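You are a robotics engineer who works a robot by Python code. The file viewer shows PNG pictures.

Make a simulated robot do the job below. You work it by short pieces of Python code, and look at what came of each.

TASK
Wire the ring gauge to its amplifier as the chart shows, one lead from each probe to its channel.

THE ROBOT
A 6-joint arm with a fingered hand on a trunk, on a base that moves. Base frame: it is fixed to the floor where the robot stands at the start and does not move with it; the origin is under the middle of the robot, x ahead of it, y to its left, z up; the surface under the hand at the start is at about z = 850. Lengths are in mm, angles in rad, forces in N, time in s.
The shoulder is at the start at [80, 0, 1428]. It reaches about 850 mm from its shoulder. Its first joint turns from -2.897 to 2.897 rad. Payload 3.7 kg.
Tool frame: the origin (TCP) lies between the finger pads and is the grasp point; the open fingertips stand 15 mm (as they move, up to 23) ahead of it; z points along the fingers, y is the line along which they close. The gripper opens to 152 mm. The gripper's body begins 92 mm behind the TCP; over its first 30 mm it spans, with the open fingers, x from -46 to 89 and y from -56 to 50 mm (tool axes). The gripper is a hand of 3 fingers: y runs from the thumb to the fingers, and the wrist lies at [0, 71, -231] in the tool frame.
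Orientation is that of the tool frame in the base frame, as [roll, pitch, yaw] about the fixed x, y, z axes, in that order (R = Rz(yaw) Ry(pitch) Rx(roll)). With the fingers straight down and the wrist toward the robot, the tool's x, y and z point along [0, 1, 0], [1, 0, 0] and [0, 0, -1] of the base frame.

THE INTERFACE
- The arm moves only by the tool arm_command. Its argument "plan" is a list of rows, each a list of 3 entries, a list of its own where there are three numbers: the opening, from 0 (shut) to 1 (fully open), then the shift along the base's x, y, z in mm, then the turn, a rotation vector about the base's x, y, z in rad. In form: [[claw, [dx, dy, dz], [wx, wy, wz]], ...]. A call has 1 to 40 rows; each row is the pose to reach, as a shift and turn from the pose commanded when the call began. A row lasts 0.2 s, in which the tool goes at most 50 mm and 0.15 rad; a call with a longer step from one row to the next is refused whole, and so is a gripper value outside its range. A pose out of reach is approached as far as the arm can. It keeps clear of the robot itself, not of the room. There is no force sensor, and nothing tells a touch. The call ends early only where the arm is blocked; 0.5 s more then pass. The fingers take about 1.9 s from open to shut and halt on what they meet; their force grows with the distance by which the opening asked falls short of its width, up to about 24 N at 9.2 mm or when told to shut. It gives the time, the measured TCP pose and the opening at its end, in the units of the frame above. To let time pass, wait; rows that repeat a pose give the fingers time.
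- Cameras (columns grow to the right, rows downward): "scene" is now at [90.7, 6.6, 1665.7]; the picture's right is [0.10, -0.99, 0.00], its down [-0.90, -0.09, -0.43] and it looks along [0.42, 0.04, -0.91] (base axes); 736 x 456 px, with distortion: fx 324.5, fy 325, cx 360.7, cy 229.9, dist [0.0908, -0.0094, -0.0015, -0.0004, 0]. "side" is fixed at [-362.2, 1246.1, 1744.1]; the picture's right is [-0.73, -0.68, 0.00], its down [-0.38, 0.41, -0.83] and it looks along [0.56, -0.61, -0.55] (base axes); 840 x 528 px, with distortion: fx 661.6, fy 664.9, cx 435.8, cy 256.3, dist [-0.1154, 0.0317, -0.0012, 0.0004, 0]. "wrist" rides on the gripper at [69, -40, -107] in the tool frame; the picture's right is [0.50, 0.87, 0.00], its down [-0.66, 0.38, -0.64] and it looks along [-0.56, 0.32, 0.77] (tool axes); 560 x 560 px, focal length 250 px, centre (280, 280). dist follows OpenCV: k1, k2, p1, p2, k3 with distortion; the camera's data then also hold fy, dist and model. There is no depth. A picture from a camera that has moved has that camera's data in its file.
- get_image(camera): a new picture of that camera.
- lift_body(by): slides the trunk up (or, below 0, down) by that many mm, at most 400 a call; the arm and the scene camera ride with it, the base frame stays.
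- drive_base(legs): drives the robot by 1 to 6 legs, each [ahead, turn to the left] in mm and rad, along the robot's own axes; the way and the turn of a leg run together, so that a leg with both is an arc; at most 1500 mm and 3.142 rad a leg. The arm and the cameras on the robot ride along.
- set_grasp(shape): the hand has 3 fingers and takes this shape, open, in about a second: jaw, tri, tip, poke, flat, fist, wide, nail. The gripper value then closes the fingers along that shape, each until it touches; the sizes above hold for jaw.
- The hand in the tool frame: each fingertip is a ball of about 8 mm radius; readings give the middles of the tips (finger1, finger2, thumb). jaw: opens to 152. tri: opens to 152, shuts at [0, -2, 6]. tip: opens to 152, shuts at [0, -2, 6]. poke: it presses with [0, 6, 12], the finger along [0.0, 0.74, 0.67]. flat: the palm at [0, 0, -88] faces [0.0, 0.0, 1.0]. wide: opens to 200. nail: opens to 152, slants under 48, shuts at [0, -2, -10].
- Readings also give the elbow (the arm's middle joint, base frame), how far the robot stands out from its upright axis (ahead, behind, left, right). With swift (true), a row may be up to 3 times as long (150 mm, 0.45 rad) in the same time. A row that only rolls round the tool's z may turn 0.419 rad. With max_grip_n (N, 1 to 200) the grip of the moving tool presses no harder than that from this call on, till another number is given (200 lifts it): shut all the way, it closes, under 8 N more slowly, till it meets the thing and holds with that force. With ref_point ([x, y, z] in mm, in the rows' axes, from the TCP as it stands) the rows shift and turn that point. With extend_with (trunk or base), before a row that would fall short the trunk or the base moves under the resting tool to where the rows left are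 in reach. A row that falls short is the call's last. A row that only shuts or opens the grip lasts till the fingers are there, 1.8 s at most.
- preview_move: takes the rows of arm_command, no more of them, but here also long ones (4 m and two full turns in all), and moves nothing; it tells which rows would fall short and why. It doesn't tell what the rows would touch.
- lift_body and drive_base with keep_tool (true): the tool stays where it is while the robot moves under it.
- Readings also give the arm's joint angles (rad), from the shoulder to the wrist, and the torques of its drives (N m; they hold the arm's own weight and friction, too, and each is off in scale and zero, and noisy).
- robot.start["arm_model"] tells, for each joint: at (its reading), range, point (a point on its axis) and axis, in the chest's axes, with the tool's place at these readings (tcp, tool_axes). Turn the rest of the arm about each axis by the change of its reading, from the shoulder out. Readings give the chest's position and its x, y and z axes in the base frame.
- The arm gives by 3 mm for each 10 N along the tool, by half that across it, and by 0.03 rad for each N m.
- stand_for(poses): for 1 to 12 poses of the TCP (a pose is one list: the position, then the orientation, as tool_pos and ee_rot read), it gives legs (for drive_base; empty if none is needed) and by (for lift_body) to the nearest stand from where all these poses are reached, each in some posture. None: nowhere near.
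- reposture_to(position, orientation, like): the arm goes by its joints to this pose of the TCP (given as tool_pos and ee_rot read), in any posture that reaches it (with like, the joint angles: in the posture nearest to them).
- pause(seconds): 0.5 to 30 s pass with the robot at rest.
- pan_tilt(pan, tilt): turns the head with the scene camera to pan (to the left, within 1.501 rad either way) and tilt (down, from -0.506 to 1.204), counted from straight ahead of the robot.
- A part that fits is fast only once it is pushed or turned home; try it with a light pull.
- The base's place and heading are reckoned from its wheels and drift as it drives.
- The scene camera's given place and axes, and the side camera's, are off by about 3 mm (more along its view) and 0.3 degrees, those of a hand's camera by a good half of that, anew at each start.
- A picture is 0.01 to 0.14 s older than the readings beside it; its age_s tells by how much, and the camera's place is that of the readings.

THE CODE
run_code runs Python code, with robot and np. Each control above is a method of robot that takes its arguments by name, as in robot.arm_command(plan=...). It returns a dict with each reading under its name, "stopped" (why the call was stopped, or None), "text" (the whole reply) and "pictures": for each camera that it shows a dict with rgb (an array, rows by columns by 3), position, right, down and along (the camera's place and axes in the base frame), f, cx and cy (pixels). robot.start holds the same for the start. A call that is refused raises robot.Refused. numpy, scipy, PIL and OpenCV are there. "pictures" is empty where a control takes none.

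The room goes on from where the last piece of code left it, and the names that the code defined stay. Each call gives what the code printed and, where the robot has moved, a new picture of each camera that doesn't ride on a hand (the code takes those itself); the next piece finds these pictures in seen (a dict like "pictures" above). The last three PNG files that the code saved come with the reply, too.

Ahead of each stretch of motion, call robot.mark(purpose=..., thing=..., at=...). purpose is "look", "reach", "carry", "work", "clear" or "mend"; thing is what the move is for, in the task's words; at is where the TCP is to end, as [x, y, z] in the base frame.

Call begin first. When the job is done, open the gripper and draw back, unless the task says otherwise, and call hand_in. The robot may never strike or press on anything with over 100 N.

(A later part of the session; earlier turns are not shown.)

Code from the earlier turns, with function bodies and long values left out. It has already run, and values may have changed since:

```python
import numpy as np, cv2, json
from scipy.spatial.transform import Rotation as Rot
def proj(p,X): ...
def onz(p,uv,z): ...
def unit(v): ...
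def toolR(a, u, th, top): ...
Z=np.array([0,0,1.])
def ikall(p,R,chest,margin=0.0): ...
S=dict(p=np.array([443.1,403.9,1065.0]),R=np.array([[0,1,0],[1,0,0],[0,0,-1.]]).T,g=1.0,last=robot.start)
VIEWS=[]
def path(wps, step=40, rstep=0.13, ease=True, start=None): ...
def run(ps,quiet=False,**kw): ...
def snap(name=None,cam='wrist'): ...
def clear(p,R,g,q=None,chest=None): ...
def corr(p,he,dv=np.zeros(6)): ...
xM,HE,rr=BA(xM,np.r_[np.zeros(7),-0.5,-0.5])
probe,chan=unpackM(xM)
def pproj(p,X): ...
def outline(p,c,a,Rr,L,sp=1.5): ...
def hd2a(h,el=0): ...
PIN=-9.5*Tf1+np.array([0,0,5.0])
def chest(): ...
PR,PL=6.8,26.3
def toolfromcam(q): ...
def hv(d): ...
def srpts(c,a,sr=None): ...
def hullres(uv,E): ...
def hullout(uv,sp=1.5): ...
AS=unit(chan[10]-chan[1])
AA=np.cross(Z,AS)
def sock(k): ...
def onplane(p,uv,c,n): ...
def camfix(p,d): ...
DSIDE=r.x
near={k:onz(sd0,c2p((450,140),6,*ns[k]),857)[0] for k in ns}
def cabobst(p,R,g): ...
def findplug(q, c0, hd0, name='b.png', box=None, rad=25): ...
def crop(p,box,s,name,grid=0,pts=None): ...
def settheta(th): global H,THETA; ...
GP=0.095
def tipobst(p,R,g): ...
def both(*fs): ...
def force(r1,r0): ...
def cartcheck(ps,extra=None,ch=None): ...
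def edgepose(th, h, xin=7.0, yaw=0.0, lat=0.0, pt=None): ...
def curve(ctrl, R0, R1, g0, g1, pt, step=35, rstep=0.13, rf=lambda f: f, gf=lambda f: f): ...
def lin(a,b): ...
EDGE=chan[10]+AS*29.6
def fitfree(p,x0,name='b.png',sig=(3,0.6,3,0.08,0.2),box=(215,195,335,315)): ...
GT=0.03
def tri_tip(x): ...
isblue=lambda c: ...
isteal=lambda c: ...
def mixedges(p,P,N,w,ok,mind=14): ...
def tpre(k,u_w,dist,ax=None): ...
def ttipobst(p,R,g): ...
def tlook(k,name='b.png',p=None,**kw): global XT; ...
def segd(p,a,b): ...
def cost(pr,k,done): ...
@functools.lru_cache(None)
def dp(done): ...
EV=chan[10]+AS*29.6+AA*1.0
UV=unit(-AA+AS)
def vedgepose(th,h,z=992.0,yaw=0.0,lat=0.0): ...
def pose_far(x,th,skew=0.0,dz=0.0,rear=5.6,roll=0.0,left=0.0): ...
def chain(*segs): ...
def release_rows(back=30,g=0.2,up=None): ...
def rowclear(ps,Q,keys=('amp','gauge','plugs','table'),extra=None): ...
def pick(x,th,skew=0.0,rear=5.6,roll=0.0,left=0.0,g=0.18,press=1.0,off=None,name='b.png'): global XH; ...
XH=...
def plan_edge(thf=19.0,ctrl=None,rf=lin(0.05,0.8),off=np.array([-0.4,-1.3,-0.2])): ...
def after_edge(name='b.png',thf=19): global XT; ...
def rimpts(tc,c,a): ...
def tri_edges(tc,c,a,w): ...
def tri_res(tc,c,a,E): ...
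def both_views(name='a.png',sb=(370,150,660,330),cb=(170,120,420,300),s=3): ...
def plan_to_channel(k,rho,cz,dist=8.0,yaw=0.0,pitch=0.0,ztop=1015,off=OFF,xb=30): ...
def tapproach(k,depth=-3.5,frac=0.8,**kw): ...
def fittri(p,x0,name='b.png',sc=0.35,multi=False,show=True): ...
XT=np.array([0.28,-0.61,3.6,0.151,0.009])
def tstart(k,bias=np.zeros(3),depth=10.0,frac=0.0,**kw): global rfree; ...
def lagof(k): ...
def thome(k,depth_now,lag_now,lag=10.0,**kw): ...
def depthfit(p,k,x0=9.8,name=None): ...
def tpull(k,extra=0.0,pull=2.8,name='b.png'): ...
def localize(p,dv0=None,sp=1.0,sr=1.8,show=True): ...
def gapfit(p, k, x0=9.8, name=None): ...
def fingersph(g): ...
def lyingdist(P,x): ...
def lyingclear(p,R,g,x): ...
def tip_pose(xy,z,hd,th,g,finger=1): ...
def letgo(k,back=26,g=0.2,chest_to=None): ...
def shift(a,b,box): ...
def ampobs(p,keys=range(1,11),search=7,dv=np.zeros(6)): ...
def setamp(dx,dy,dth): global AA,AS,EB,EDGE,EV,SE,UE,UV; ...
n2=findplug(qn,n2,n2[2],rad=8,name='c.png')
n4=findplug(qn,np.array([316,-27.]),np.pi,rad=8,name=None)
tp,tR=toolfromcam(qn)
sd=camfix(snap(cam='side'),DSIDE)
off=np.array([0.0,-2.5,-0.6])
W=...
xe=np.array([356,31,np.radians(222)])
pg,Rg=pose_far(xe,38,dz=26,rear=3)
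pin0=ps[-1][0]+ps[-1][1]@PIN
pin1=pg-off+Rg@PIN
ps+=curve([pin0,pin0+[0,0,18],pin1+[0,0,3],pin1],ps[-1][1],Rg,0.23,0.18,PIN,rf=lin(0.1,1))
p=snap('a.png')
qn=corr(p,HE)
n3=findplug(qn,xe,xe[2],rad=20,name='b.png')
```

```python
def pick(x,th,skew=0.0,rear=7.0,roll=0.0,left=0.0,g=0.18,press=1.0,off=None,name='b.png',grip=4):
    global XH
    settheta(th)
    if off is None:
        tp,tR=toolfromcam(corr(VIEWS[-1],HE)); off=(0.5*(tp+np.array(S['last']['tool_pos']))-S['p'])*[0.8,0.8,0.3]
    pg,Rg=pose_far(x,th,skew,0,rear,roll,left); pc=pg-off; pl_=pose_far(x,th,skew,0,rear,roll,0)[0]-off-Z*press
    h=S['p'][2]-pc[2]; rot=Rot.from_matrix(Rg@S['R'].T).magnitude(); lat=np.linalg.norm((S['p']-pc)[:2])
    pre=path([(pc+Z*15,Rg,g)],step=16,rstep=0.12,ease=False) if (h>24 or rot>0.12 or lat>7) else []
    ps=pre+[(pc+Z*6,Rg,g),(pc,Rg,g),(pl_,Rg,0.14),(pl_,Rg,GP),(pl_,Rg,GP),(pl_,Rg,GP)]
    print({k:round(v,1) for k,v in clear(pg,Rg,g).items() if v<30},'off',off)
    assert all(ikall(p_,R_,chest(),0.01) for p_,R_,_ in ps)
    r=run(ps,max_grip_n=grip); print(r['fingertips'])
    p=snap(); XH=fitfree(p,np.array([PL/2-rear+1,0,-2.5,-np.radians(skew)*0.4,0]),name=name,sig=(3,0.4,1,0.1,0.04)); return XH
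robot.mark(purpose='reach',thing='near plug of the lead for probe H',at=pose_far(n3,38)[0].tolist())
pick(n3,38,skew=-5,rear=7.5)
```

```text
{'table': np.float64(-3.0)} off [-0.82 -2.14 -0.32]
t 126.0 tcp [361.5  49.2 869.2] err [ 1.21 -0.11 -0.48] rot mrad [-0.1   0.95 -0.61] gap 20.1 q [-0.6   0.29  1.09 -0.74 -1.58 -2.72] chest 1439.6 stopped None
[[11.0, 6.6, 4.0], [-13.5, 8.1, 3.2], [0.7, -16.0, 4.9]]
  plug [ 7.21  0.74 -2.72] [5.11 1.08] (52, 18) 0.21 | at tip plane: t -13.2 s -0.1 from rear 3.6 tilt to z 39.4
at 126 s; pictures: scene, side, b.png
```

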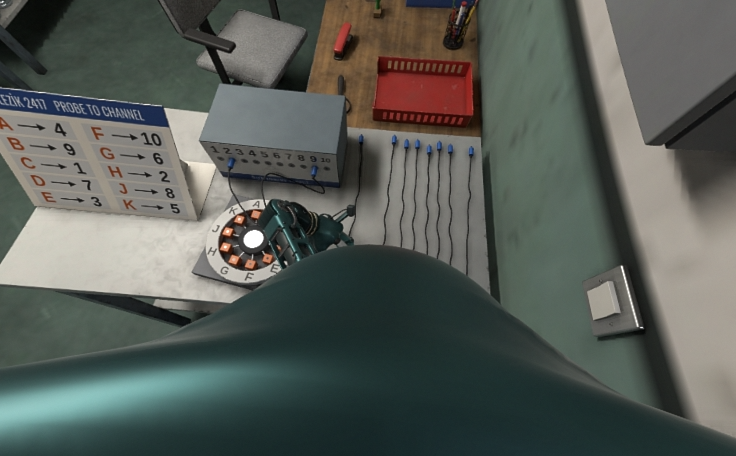

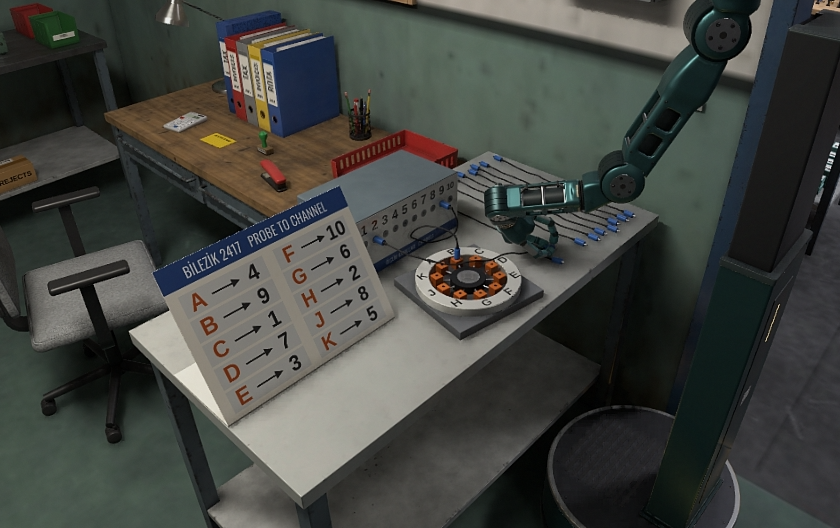

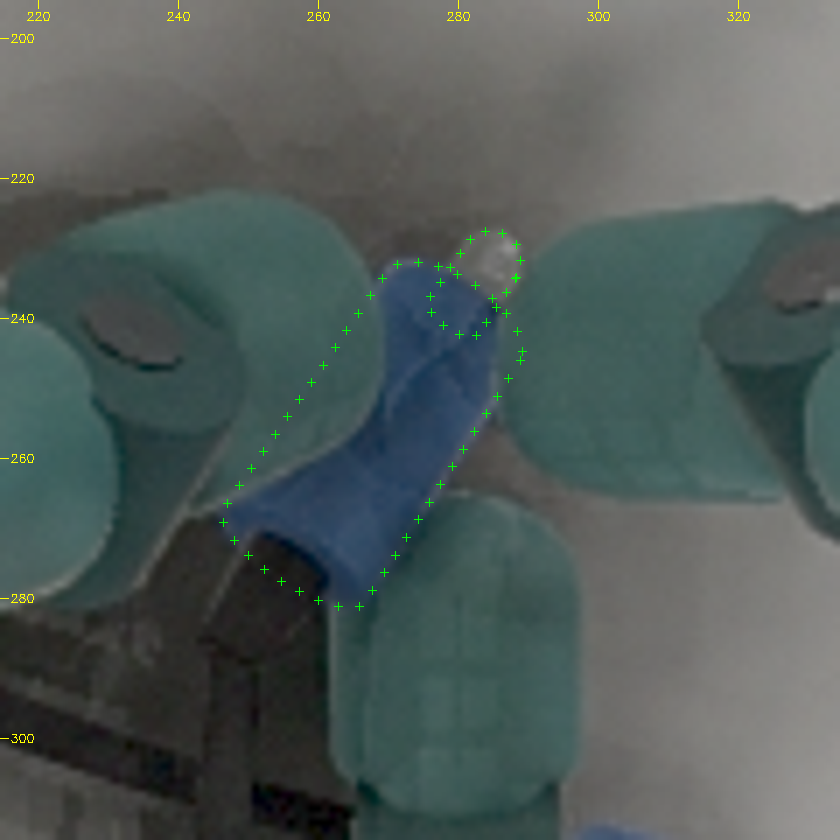

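```python
def pre_edge(h=7.0,off=np.array([-0.4,-1.3,-0.2])):
    th0=THETA+np.degrees(XH[4]); up=-(XH[2]-XH[0]*np.tan(XH[4])); rear=PL/2-XH[0]
    pe,Re=edgepose(th0,6.8+up+h,xin=rear+4.5,yaw=XH[3]); return pe-off,Re
pe,Re=pre_edge()
p0,R0=S['p'].copy(),S['R'].copy(); pin0=p0+R0@PIN; pin1=pe+Re@PIN
ps=curve([pin0,pin0+[0,0,70],np.array([450,40,1010.]),pin1+[-45,-45,35],pin1],R0,Re,GP,GP,PIN,step=40,rstep=0.14,rf=lin(0.1,0.85))
Q=cartcheck(ps,both(cabobst,tipobst)); rowclear(ps,Q,('amp','cab','tip','gauge'),both(cabobst,tipobst)); print(np.round(Q[::2],2))
```

```text
no ik at row 3 [384.71  46.39 934.99]
no ik at row 4 [394.84  45.69 947.77]
no ik at row 5 [406.4   45.22 960.15]
joint step 6 5.87738485702835
rows 19 min clearance {'table': (19, 0), 'amp': (12, 18), 'gauge': (52, 0), 'cab': (15, 0), 'tip': (19, 18)}
  path (363, 49, 890) (376, 47, 921) (394, 45, 947) (419, 45, 972) (447, 45, 993) (479, 48, 1012) (511, 53, 1026) (543, 61, 1036) (573, 72, 1039) (612, 97, 1028)
  q range [-0.64 -0.18  1.2  -0.76 -1.65 -2.98] [ 0.23  0.27  2.17  1.37 -0.93  2.9 ]
   amp [99, 99, 99, 99, 99, 99, 99, 99, 99, 99, 99, 96, 83, 70, 59, 48, 39, 20, 12]
   cab [14, 32, 44, 54, 64, 76, 89, 99, 99, 99, 99, 99, 99, 99, 99, 99, 99, 99, 99]
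   tip [32, 49, 61, 73, 85, 97, 99, 99, 99, 99, 99, 99, 98, 82, 67, 55, 46, 30, 18]
   gauge [52, 67, 81, 95, 99, 99, 99, 99, 99, 99, 99, 99, 99, 99, 99, 99, 99, 99, 99]
[[-0.6   0.27  1.2  -0.74 -1.65 -2.78]
 [-0.64  0.14  1.54 -0.76 -1.61 -2.98]
 [-0.64  0.14  1.54 -0.76 -1.61 -2.98]
 [-0.59 -0.08  2.01 -0.59 -1.29  2.9 ]
 [-0.46 -0.15  2.13 -0.33 -1.07  2.59]
 [-0.25 -0.18  2.17  0.13 -0.93  2.14]
 [-0.03 -0.14  2.11  0.66 -0.97  1.62]
 [ 0.14 -0.03  1.95  1.07 -1.15  1.23]
 [ 0.23  0.11  1.69  1.34 -1.36  0.93]
 [ 0.15  0.23  1.49  1.37 -1.29  0.83]]
at 126 s; pictures: none, as the robot has not moved
```

```python
SV=np.cross(UV,-Z)
def vedgepose(th,h,z=1000.0,yaw=0.0,lat=0.0):
    R=Rot.from_rotvec(-yaw*UV).as_matrix()@toolR(-Z,UV,th,'f1'); return np.r_[EV[:2],z]+UV*h+np.cross(UV,-Z)*lat-R@PIN,R
VOFF=np.array([-0.5,-1.5,-0.5])
def plan_vedge(h=7.0,ctrl=None,rf=lin(0.12,0.85)):
    th0=THETA+np.degrees(XH[4]); up=-(XH[2]-XH[0]*np.tan(XH[4]))
    pe,Re=vedgepose(th0,6.8+up+h,yaw=XH[3]); pe=pe-VOFF
    p0,R0=S['p'].copy(),S['R'].copy(); pin0=p0+R0@PIN; pin1=pe+Re@PIN
    ctrl=[pin0+[5,5,75],0.5*(pin0+pin1)*[1,1,0]+[0,-15,1005.],pin1+UV*35+Z*8] if ctrl is None else ctrl(pin0,pin1)
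    ps=curve([pin0]+ctrl+[pin1],R0,Re,GP,GP,PIN,step=40,rstep=0.14,rf=rf)
    Q=cartcheck(ps,both(cabobst,tipobst)); rowclear(ps,Q,('amp','cab','tip','gauge'),both(cabobst,tipobst)); print(np.round(Q[:,4],2),np.round(Q[:,5],2))
    return ps
ps=plan_vedge()
```

```text
rows 15 min clearance {'table': (19, 0), 'amp': (11, 14), 'gauge': (50, 0), 'plugs': (67, 14), 'cab': (13, 0), 'tip': (18, 14)}
  path (364, 50, 889) (386, 52, 929) (415, 55, 956) (449, 58, 977) (485, 64, 991) (519, 71, 999) (549, 80, 1001) (581, 98, 998)
  q range [-0.6   0.11  1.18 -0.74 -1.69 -2.88] [-0.    0.28  1.97  0.21 -0.8  -2.61]
   amp [99, 99, 99, 99, 99, 99, 99, 93, 85, 78, 66, 54, 41, 24, 11]
   cab [13, 42, 55, 72, 80, 85, 91, 98, 99, 99, 99, 99, 99, 92, 82]
   tip [31, 54, 66, 77, 87, 96, 99, 99, 99, 99, 93, 74, 56, 34, 17]
   gauge [50, 72, 84, 95, 99, 99, 99, 99, 99, 99, 99, 99, 99, 99, 99]
[-1.65 -1.69 -1.69 -1.68 -1.66 -1.63 -1.58 -1.51 -1.44 -1.34 -1.22 -1.09 -0.95 -0.82 -0.8 ] [-2.77 -2.84 -2.86 -2.88 -2.87 -2.86 -2.84 -2.81 -2.78 -2.74 -2.71 -2.68 -2.66 -2.64 -2.61]
at 126 s; pictures: none, as the robot has not moved
```

```python
robot.mark(purpose='carry',thing='near plug of the lead for probe H, by way of the amplifier edge',at=vedgepose(10,-1)[0].tolist())
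r=run(ps,max_grip_n=4); print(r['fingertips'])
p=snap('a.png'); XH=fitfree(p,XH,sig=(3,0.4,1.5,0.1,0.1),name='c.png'); qn=localize(p)
pts=np.vstack([[EDGE+AA*t for t in np.arange(1,181,10)],[EDGE+AA-AS*t for t in np.arange(10,200,10)],[EDGE+AA-Z*t for t in np.arange(10,161,10)]])
crop(qn,(170,170,400,400),5,'b.png',20,pproj(qn,pts));
```

```text
t 129.8 tcp [582.2  96.4 996.1] err [ 0.56 -2.04 -2.3 ] rot mrad [0.96 4.48 3.6 ] gap 17.6 q [-0.02  0.16  1.74  0.19 -0.8  -2.63] chest 1439.5 stopped None
[[11.5, 6.3, 4.1], [-12.9, 8.0, 5.0], [0.7, -16.0, 4.9]]
  plug [ 7.8   0.56 -3.55] [4.36 2.65] (41, 33) 0.177 | at tip plane: t -14.7 s -0.3 from rear 2.1 tilt to z 40.9
  loc: none
at 130 s; pictures: scene, side, a.png, c.png, b.png
```

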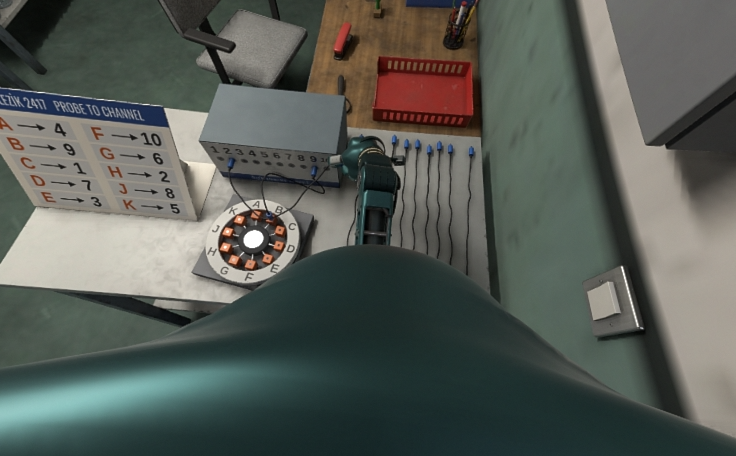

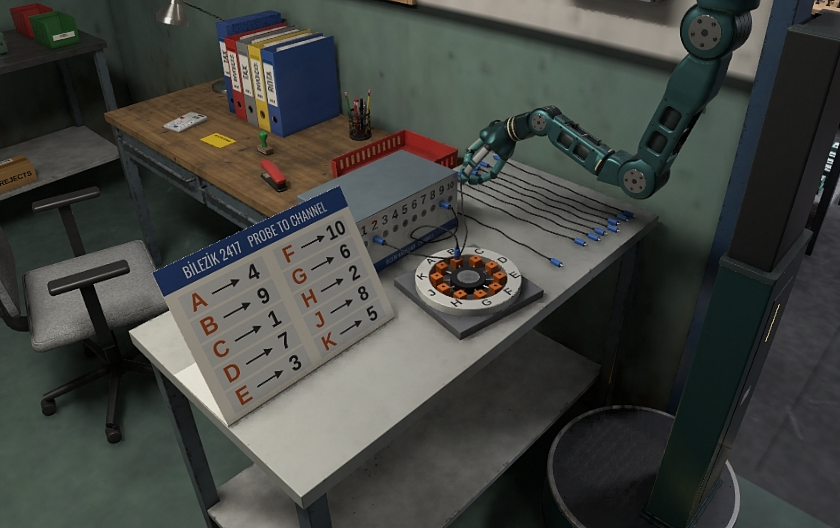

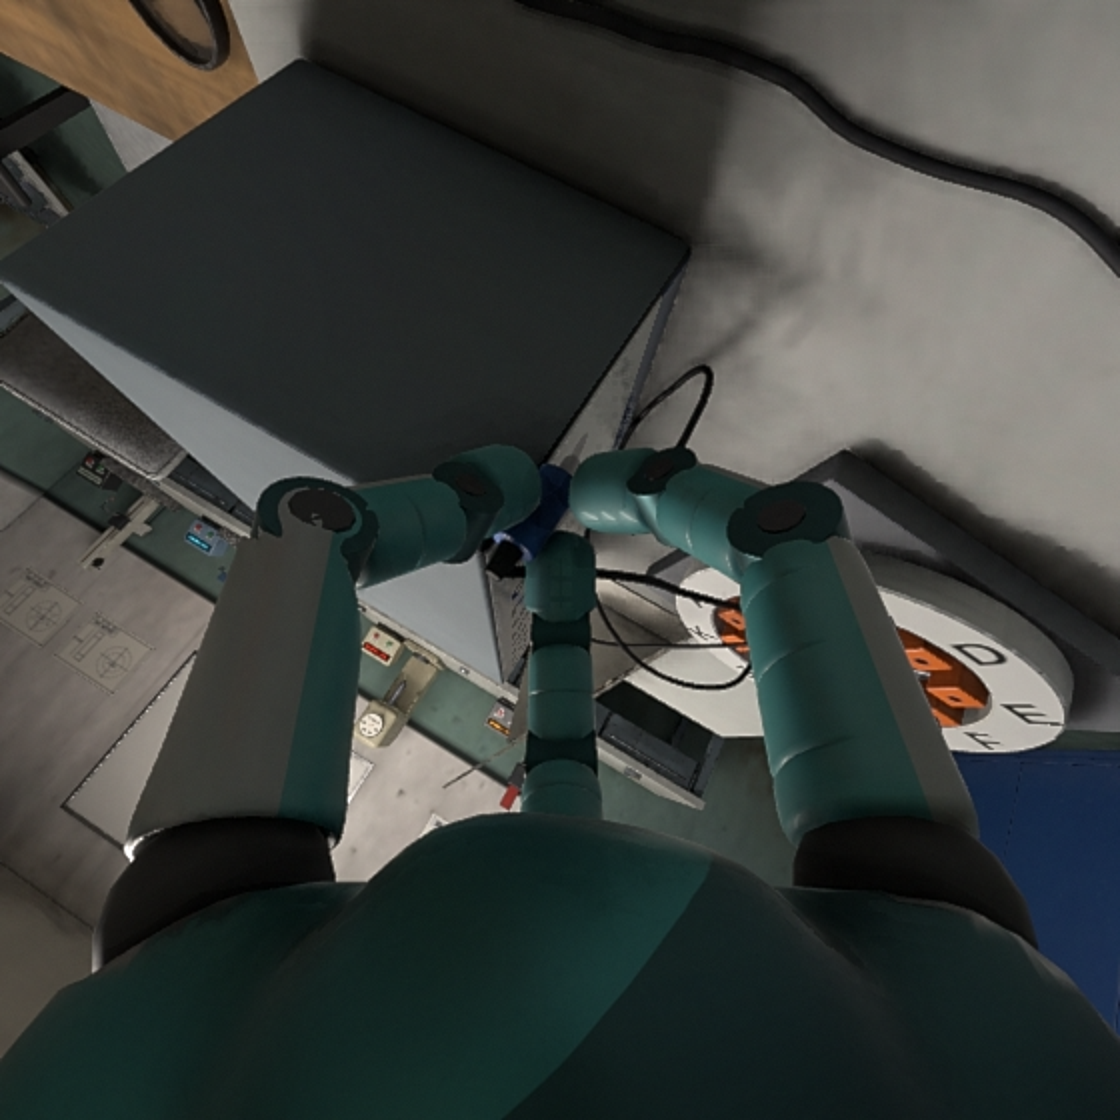

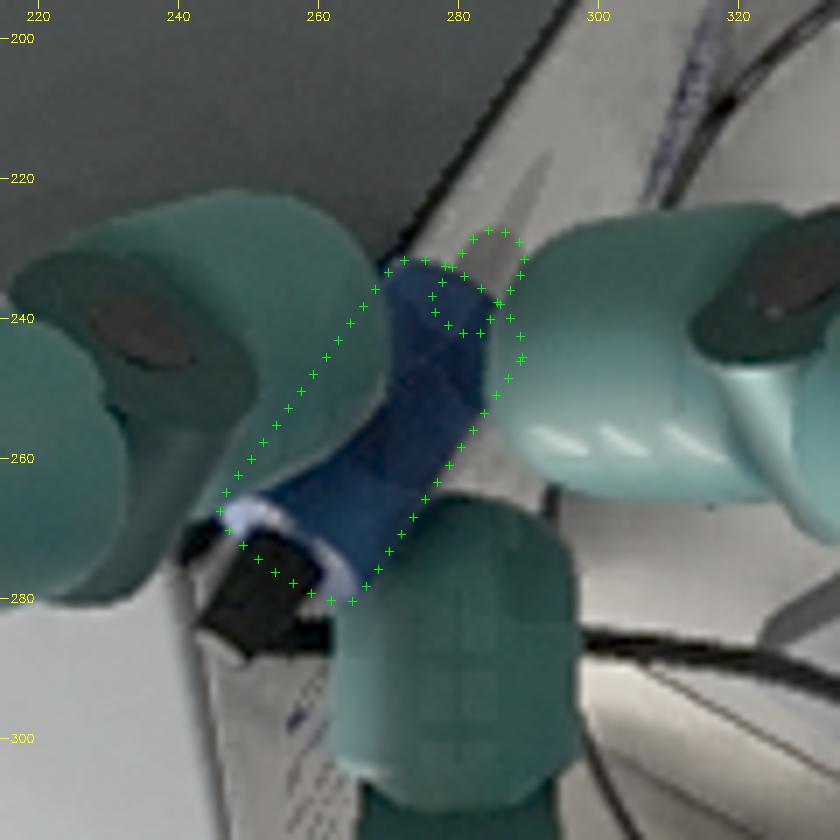

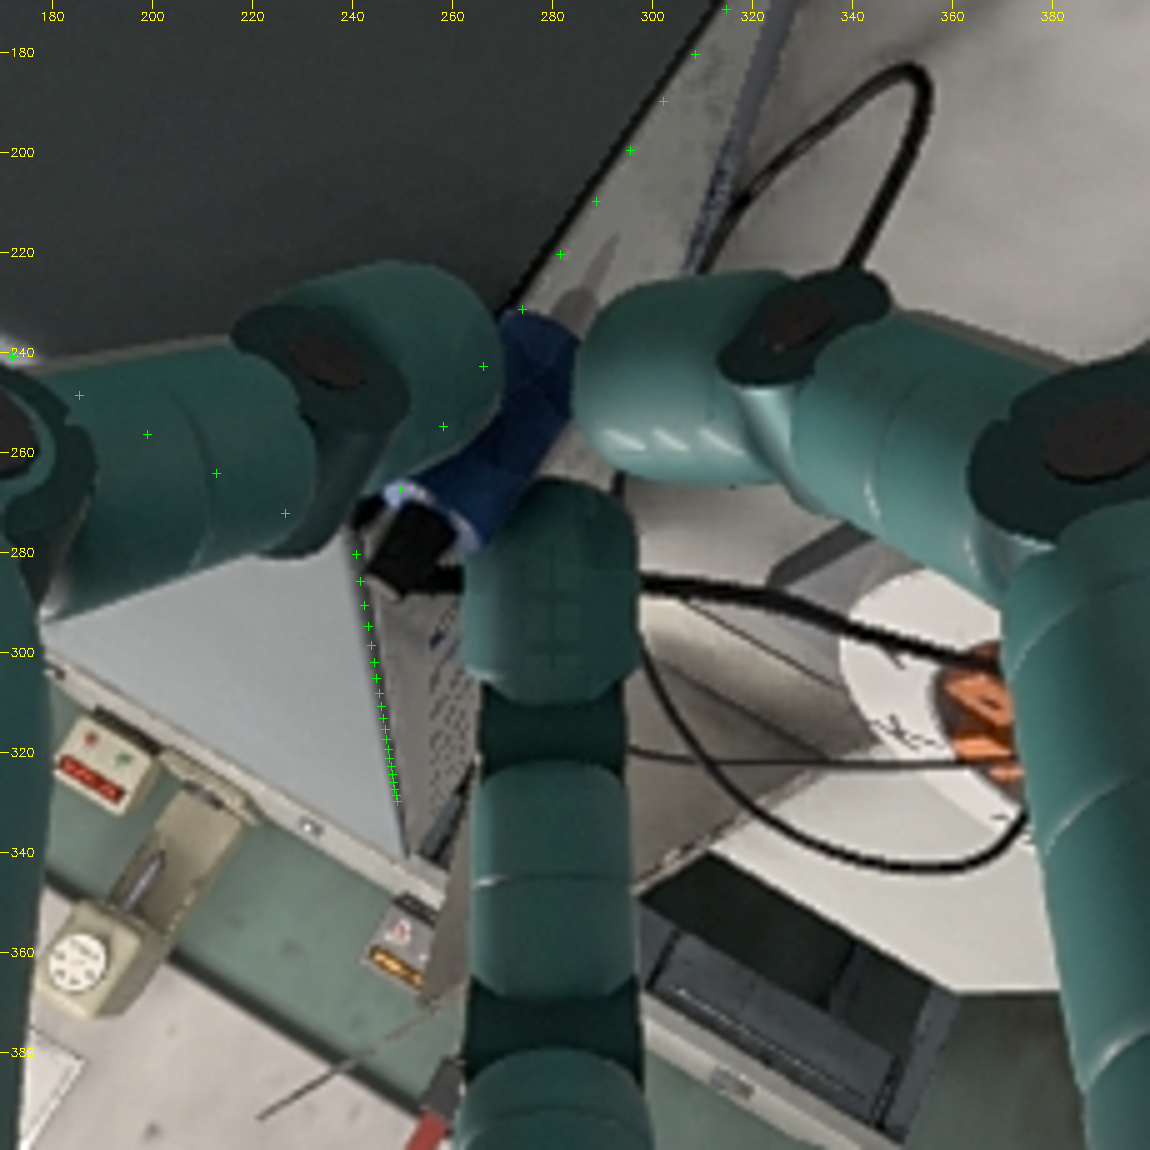

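```python
def ampco(X): X=np.atleast_2d(X)-chan[10]; return np.c_[X@AA,X@AS,X[:,2]+chan[10][2]]
print('camera',ampco(qn['position']))
print('bottom edge',ampco(onz(qn,np.array([[303,60],[500,153],[690,243]])/2-0.25,850.2)))
crop(qn,(290,90,370,200),8,'b.png',10,pproj(qn,np.array([EDGE+AA*1.0-Z*t for t in np.arange(60,160,10)]+[EDGE+AA*t-Z*159.4 for t in np.arange(1,60,10)])));
for v in range(150,225,12):
    line=pproj(qn,np.array([EDGE+AA*2.0-Z*t for t in np.linspace(0,159,50)])); o=np.argsort(line[:,1]); u0=int(np.interp(v,line[o,1],line[o,0]))
    row=p['rgb'][v,u0-6:u0+7].mean(1); u=u0-6+np.argmin(row); X=onplane(qn,np.array([u,v]),EDGE,AS)
    print(v,u,np.round(row),ampco(X))
```

```text
camera [[ -33.57  171.92 1048.92]]
bottom edge [[197.16  29.69 850.2 ]
 [ 94.06  30.34 850.2 ]
 [  3.57  30.81 850.2 ]]
150 327 [32. 30. 31. 34. 32. 14. 12. 33. 73. 74. 55. 53. 53.] [[  2.54  29.6  885.38]]
162 319 [34. 34. 33. 37. 36. 15. 14. 44. 79. 85. 82. 81. 83.] [[  2.41  29.6  899.71]]
174 310 [34. 35. 36. 36. 35. 12. 18. 52. 77. 85. 78. 81. 86.] [[  2.9   29.6  913.75]]
186 302 [35. 34. 36. 37. 15.  9. 28. 77. 96. 83. 76. 74. 76.] [[  2.76  29.6  926.69]]
198 294 [35. 35. 36. 34. 15.  8. 27. 68. 80. 92. 86. 88. 89.] [[  2.62  29.6  939.02]]
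210 285 [29. 30. 31. 30. 31.  7.  9. 38. 72. 81. 91. 93. 93.] [[  3.07  29.6  951.16]]
222 277 [25. 26. 27. 28.  8.  3.  5. 35. 66. 79. 82. 89. 91.] [[  2.94  29.6  962.37]]
at 130 s; pictures: b.png
```

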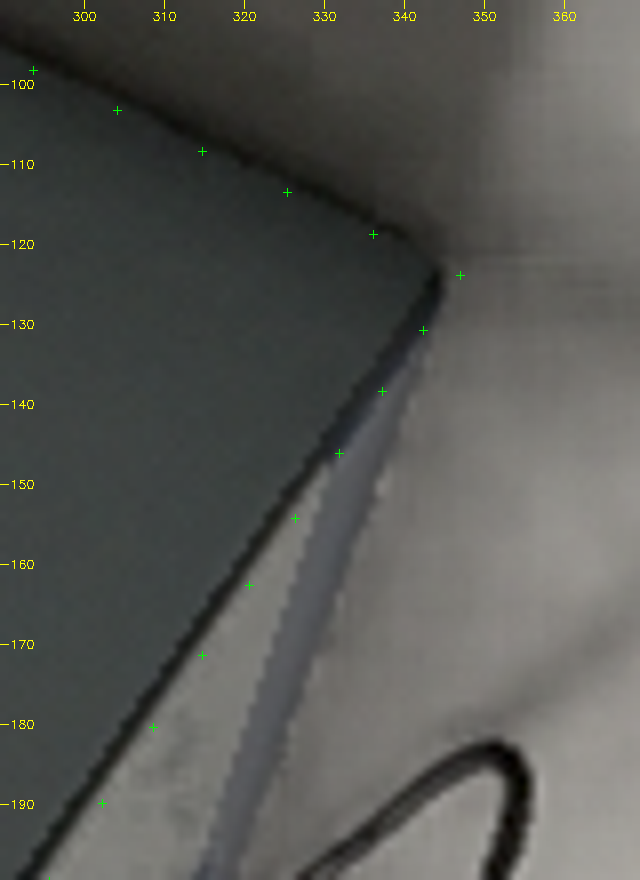

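```python
def slide_rows(posef,off,thf,adv,n=7):
    th0=THETA+np.degrees(XH[4]); yw=XH[3]; hc_=6.8-(XH[2]-XH[0]*np.tan(XH[4])); out=[]
    hs=[hc_+2.0]+list(np.linspace(hc_-0.8,-1.8,n-1)); fs=[0.03]+list(np.linspace(0.12,1,n-1))
    for i,(f,h) in enumerate(zip(fs,hs)):
        pp,RR=posef(th0+(thf-th0)*f,h,adv*f,yw*(1-0.6*f)); out.append((pp-off,RR,GP if i<2 else 0.06))
    return out
tp,tR=toolfromcam(qn); voff=tp-S['p']-(AA*1.0+AS*0.6); print(voff)
ps=slide_rows(lambda th,h,ad,yw:vedgepose(th,h,1000-ad,yw),voff*[1,1,0.3],10,3.0)
Q=cartcheck(ps); r0=S['last']
r=run(ps,max_grip_n=2.5); print(force(r,r0)); after_edge(thf=10)
```

```text
[ 0.16 -1.73 -1.43]
rows 7 min clearance {'amp': (-2, 6), 'plugs': (56, 6)}
  path (583, 101, 998) (587, 104, 998) (590, 108, 999) (594, 111, 1000)
  q range [-0.23  0.15  1.54 -0.23 -1.25 -2.61] [-0.04  0.45  1.74  0.17 -0.77 -2.58]
t 131.6 tcp [ 593.5  108.5 1000. ] err [-0.94 -3.24 -0.7 ] rot mrad [-2.74  2.49 -2.23] gap 16.0 q [-0.22  0.45  1.54 -0.23 -1.25 -2.6 ] chest 1439.5 stopped None
[1.13 1.55 0.99]
[[11.6, 7.2, 4.6], [-10.9, 7.0, 4.9], [-0.2, -15.5, 5.6]]
  tripod centre [-0.62 -2.23] (tips [ 0.41 -1.47] ) from rear 5.7 tilt to f1 14.6 side 1.8 tip [ 6.29  0.66 33.6 ] [50, 14, 4] mad 0.11 score 60 rim res -0.25
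at 132 s; pictures: scene, side, b.png
```

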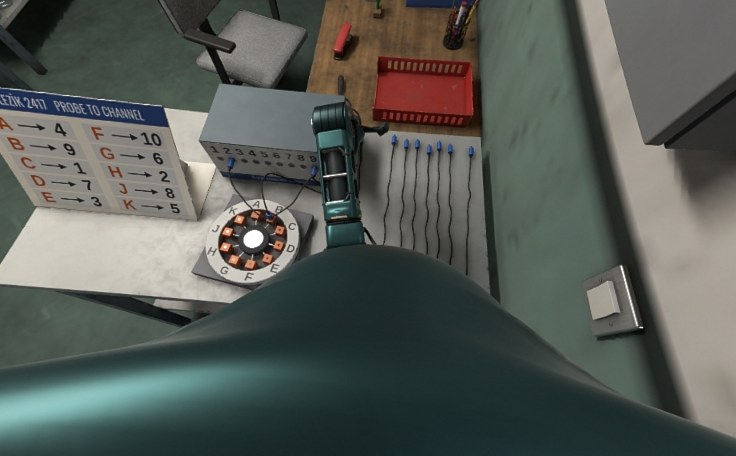

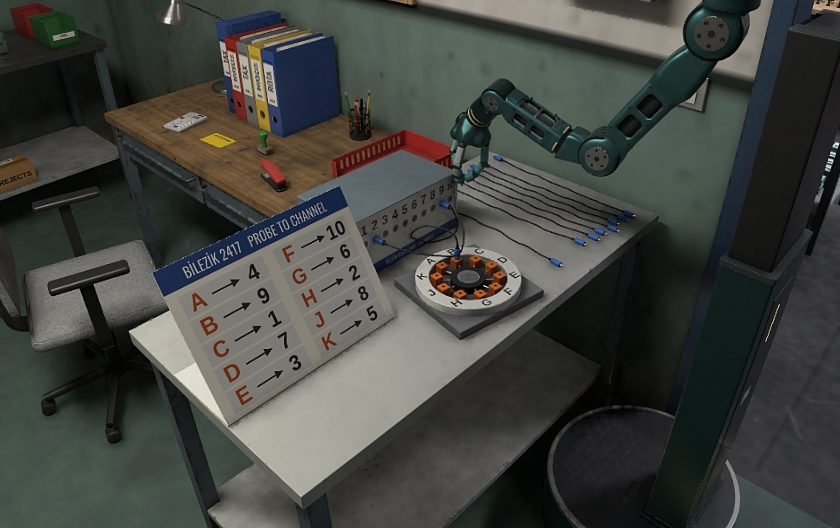

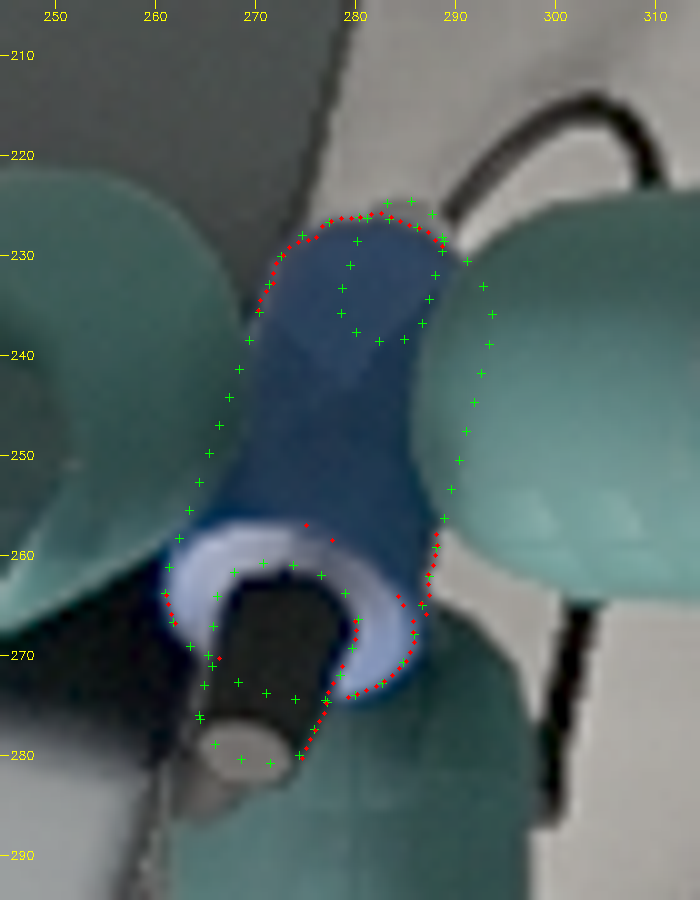

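```python
ispale=lambda c:c[2]>c[0]+8 and c[2]>c[1]+8 and c[2]>80 and not isblue(c)
isplug=lambda c:isblue(c) or ispale(c)
def tri_edges(tc,c,a,w):
    P,N=outline(tc,c,a,PR,PL,1.0); us=pproj(tc,srpts(c,a)); ax=unit(np.diff(pproj(tc,[c,c-a*5]),axis=0)[0]); uc=pproj(tc,c)[0]
    m=hullres(us,P)>1.5; rearv=pproj(tc,c-a*PL/2)[0]
    def ok1(P,ci,co):
        rear=(P-rearv)@ax>-3
        if isteal(co) and not rear: return False
        if rear and ispale(ci): return not isplug(co)
        return isblue(ci) and ci[2]-ci[1]>9 and (co[2]-co[1])<0.45*(ci[2]-ci[1]) and (rear or ci[2]>40)
    E1=mixedges(tc,P[m],N[m],w,ok1)
    P,N=hullout(us,1.0); m=N@ax<0.6
    E2=mixedges(tc,P[m],N[m],min(w,2),lambda P,ci,co:not isplug(ci) and not isteal(ci) and (isplug(co) or isteal(co)))
    P,N=hullout(rimpts(tc,c,a),1.0); m=N@ax<-0.6
    E3=mixedges(tc,P[m],N[m],w,lambda P,ci,co:isplug(co) and (isplug(ci) or ci.max()<30) and (co[2]>1.35*ci[2] or ci[2]>1.35*co[2]) and not isteal(ci))
    return E1,E2,E3
XT=fittri(VIEWS[-1],XT,sc=1.0,name=None)
def grip_rows(u):
    pp,RR=S['p'].copy(),S['R'].copy(); return [(pp+u*0.4,RR,GT),(pp+u*0.8,RR,GT),(pp+u*1.0,RR,GT),(pp+u*6,RR,GT)]
def plan_to_probe(k,h=225,dist=9.0,ztop=1050,off=np.array([-0.5,-1.5,-1.0]),ctrl=None):
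    global XT
    g=grip_rows(UV); XT=XT*[0.4,0.4,1,0.65,0.65]+[0,0,0.3,0,0]
    pk,Rk=tpre(k,hv(h),dist); pk=pk-off; tt=tri_tip(XT)[0]; p0,R0=g[-1][:2]; t0=p0+R0@tt; t1=pk+Rk@tt
    ctrl=[t0+UV*35+Z*50,np.r_[0.5*(t0+t1)[:2],ztop+30],np.r_[t1[:2],ztop],t1+Z*45] if ctrl is None else ctrl(t0,t1)
    ps=g+curve([t0]+ctrl+[t1],R0,Rk,GT,GT,tt,step=42,rf=lin(0.1,0.8))
    Q=cartcheck(ps,ttipobst); rowclear(ps,Q,('amp','tip','plugs'),ttipobst); print('  ',np.round(Q[:,4],2),np.round(Q[:,5],2))
    return ps
XTe=XT.copy(); ps=plan_to_probe('H')
if all(ikall(p_,R_,chest(),0.02) for p_,R_,_ in ps):
    robot.mark(purpose='carry',thing='near plug to probe H',at=(ps[-1][0]-Z*19).tolist())
    r=run(ps,max_grip_n=18); d,aw=tlook('H',multi=True); snap('a.png')
```

```text
tripod centre [-1.09 -2.05] (tips [ 0.41 -1.47] ) from rear 5.2 tilt to f1 15.1 side 2.4 tip [ 6.35  0.78 34.  ] [47, 25, 20] mad 0.13 score 82 rim res 0.03
rows 16 min clearance {'table': (72, 15), 'amp': (-2, 0), 'gauge': (27, 15), 'plugs': (56, 0), 'tip': (7, 0)}
  path (594, 111, 1000) (593, 111, 1000) (578, 107, 1019) (528, 158, 1056) (480, 223, 1070) (431, 288, 1063) (387, 347, 1029) (364, 375, 958)
  q range [-1.08  0.34  1.48 -0.7  -1.73 -2.63] [-0.22  0.45  1.95 -0.22 -1.25 -1.8 ]
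   amp [-1, -1, -1, 2, 5, 31, 59, 84, 99, 99, 99, 99, 99, 99, 99, 99]
   tip [6, 6, 7, 12, 22, 44, 70, 95, 99, 99, 99, 99, 99, 67, 28, 10]
   plugs [56, 56, 56, 58, 72, 85, 97, 99, 99, 99, 99, 99, 99, 99, 99, 92]
   [-1.25 -1.25 -1.25 -1.26 -1.34 -1.47 -1.56 -1.62 -1.68 -1.71 -1.73 -1.72 -1.69 -1.63 -1.53 -1.49] [-2.6  -2.6  -2.6  -2.61 -2.63 -2.6  -2.55 -2.49 -2.43 -2.36 -2.28 -2.18 -2.07 -1.96 -1.85 -1.8 ]
t 135.5 tcp [365.8 372.2 939.7] err [ 1.23 -4.23 -0.65] rot mrad [-0.88  0.   -0.16] gap 13.7 q [-1.07  0.34  1.5  -0.7  -1.48 -1.81] chest 1439.9 stopped None
  loc ['A', 'F', 'G', 'H', 'K'] dv [ 0.06  0.32  0.87  0.75  0.22 -0.37] maxres 0.16
  tripod centre [-0.74 -2.55] (tips [-0.48 -2.88] ) from rear 5.9 tilt to f1 11.8 side -0.7 tip [ 4.29  0.77 33.77] [39, 25, 25] mad 0.18 score 75 rim res -0.02
  tip-hole lateral [ 1.69 -1.97  0.  ] depth -10.65 tilt 2.9 deg [-0.05  0.01 -1.  ] | tcp-cmd [ 0.91 -3.52  0.07]
at 136 s; pictures: scene, side, b.png, a.png
```

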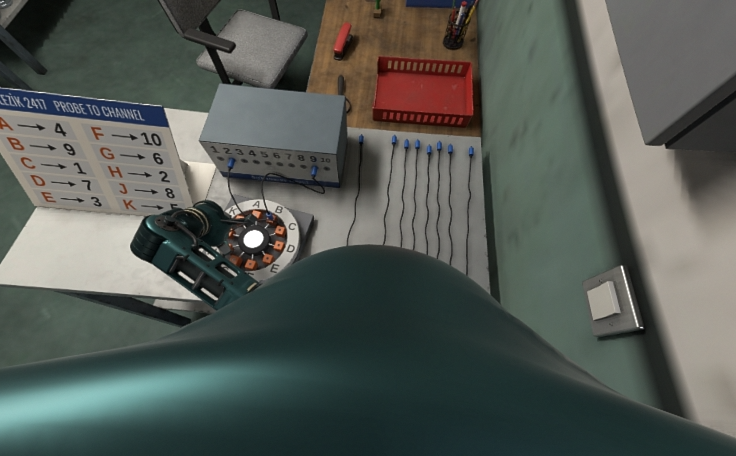

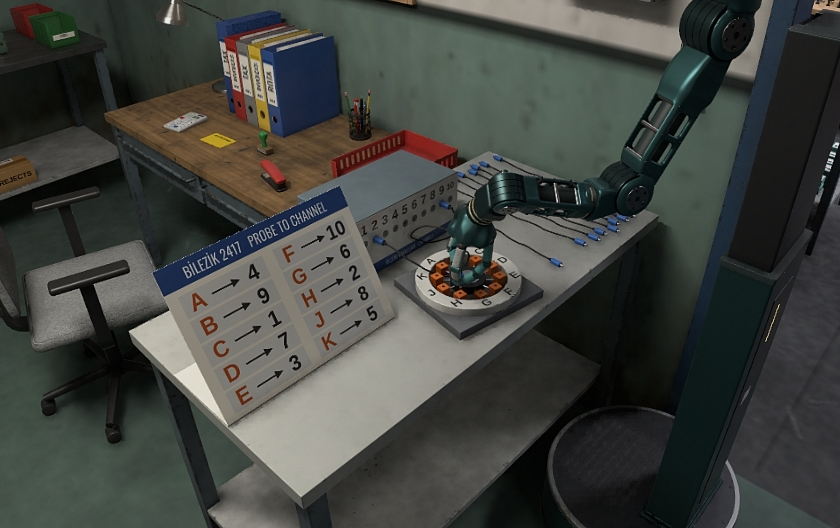

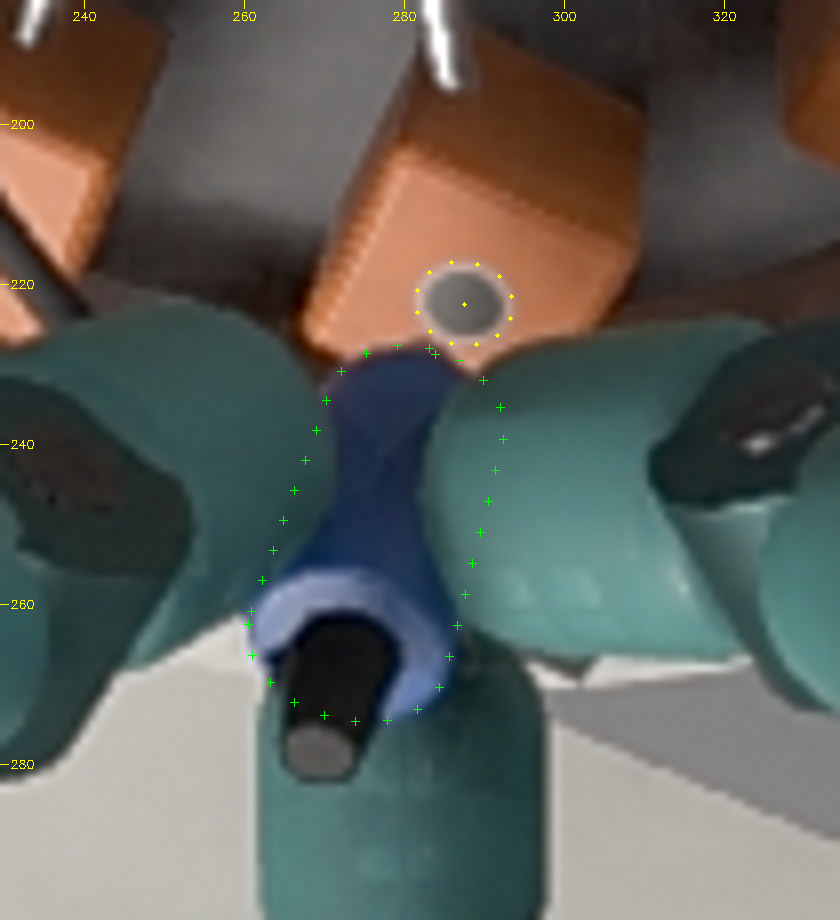

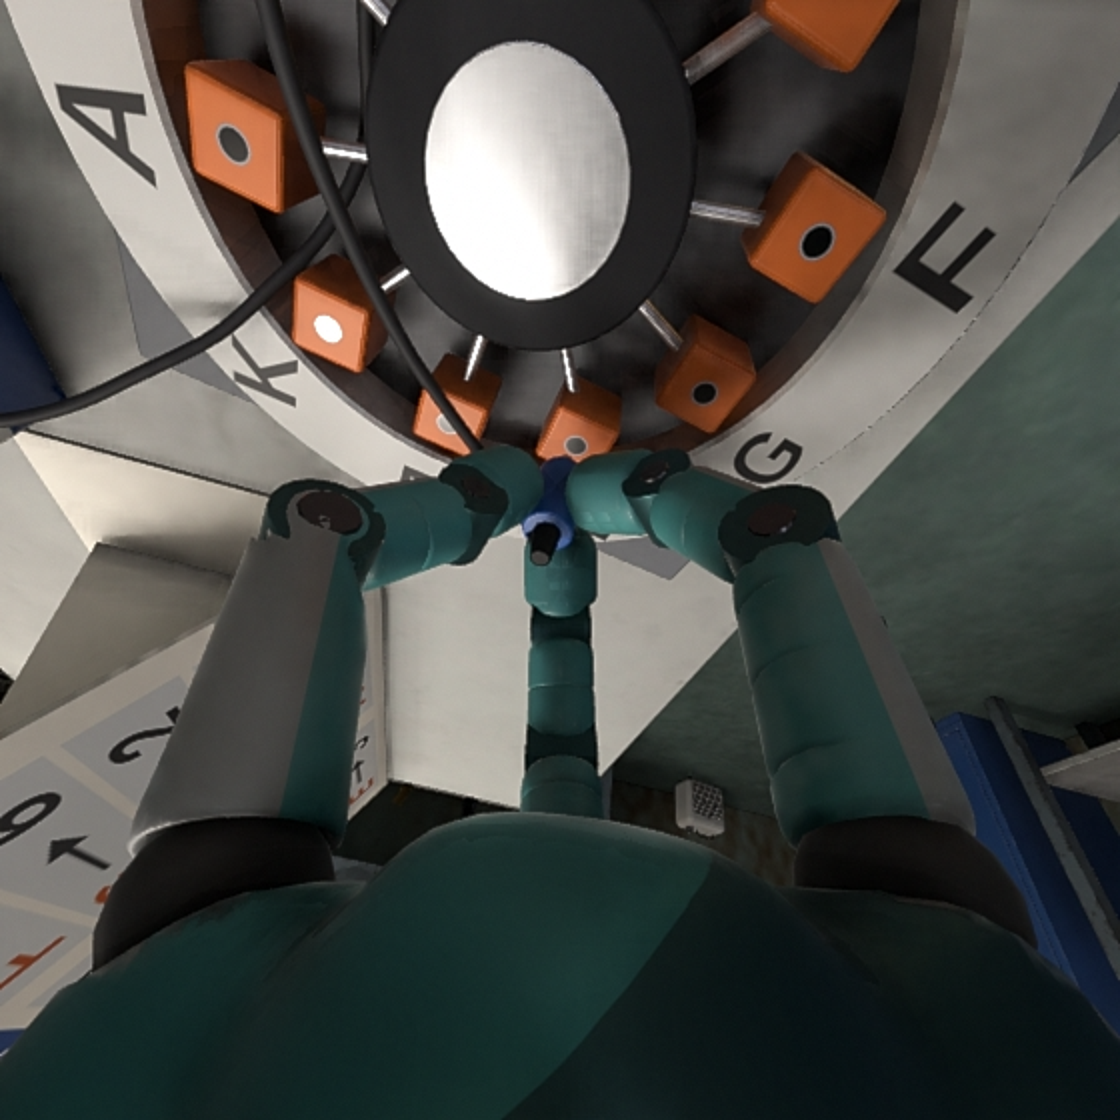

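```python
def latof(k,d): c,ax=sock(k); return np.linalg.norm(d-ax*(d@ax))
d,aw=tapproach('H',frac=0.7)
if latof('H',d)<1.6: d,aw=tstart('H',depth=9.0)
```

```text
{'gauge': 19}
t 136.5 tcp [362.1 375.  931.3] err [ 0.4  -3.57 -1.82] rot mrad [-1.41  1.72 -1.8 ] gap 13.6 q [-1.1   0.33  1.47 -0.74 -1.46 -1.76] chest 1439.9 stopped None
  loc ['A', 'F', 'G', 'J', 'K'] dv [ 0.4   0.15 -0.1  -0.15 -0.54  0.41] maxres 0.04
  tripod centre [-0.75 -2.6 ] (tips [-0.48 -2.88] ) from rear 6.0 tilt to f1 11.2 side -0.8 tip [ 3.96  0.6  33.78] [36, 22, 22] mad 0.18 score 67 rim res -0.07
  tip-hole lateral [-1.31  0.99  0.  ] depth -2.15 tilt 0.9 deg [-0.01  0.01 -1.  ] | tcp-cmd [-0.51 -2.75 -1.33]
at 137 s; pictures: scene, side, b.png
```

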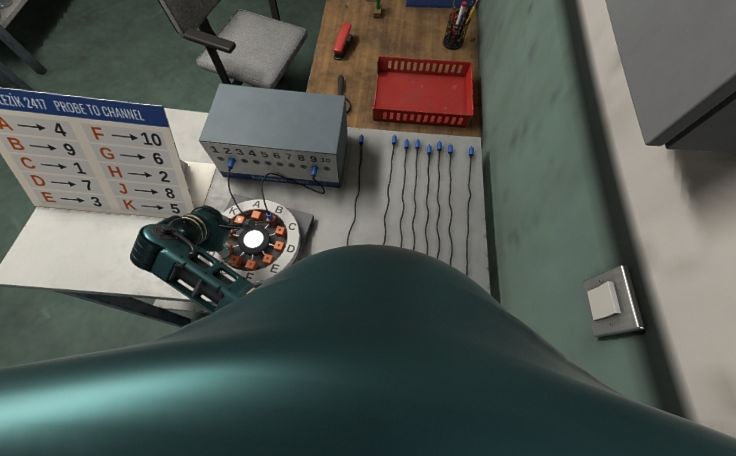

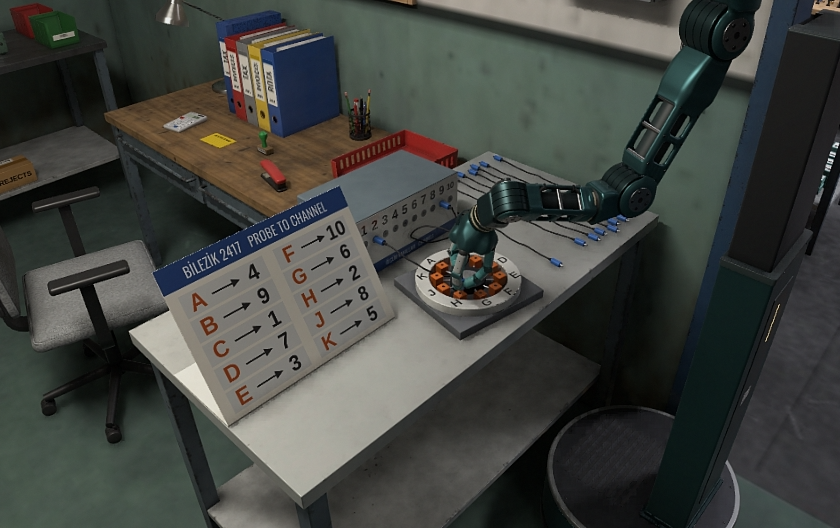

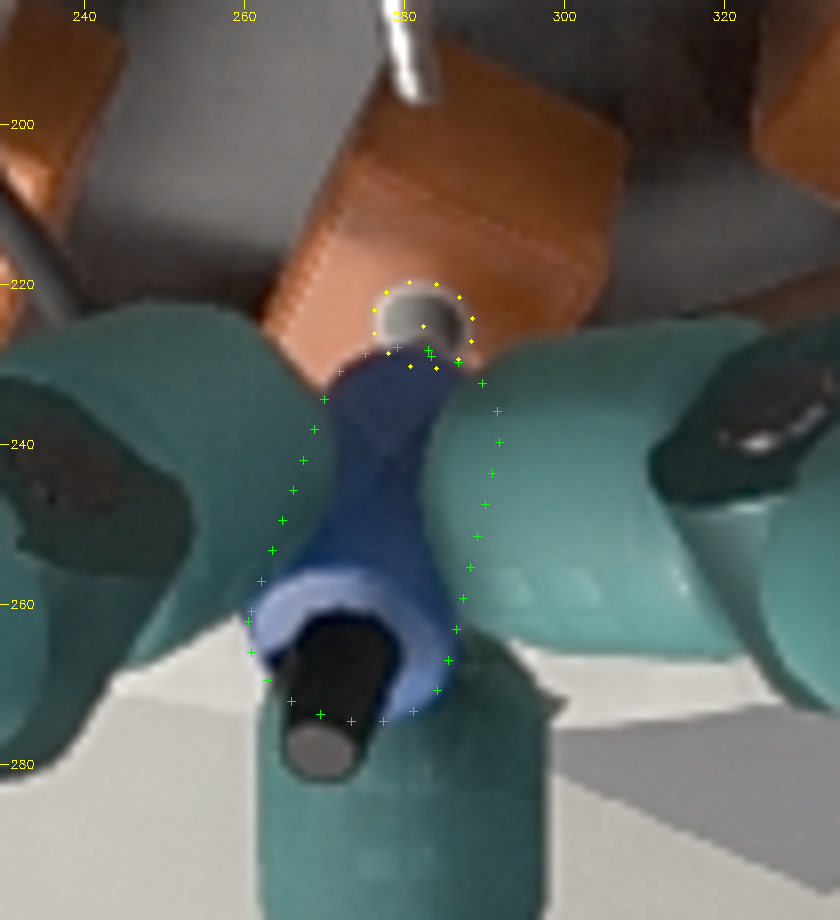

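```python
d,aw=tstart('H',depth=9.0)
```

```text
t 137.8 tcp [363.2 376.2 923.4] err [ 0.19 -1.37  1.43] rot mrad [ 0.04 -0.69 -2.14] gap 13.7 q [-1.1   0.33  1.43 -0.74 -1.43 -1.74] chest 1439.5 stopped None
  force [ 1.28  0.79 -6.59]
  loc ['A', 'F', 'G', 'J', 'K'] dv [ 0.21  1.08  0.25  0.42  0.06 -0.65] maxres 0.05
  tripod centre [-0.71 -2.5 ] (tips [-0.48 -2.21] ) from rear 6.5 tilt to f1 15.2 side -0.5 tip [ 5.71  1.48 32.79] [34, 29, 20] mad 0.16 score 71 rim res 0.03
  tip-hole lateral [-0.91 -0.26  0.  ] depth 5.01 tilt 3.9 deg [-0.05 -0.04 -1.  ] | tcp-cmd [-0.12 -1.5   2.06]
at 138 s; pictures: scene, side, b.png
```

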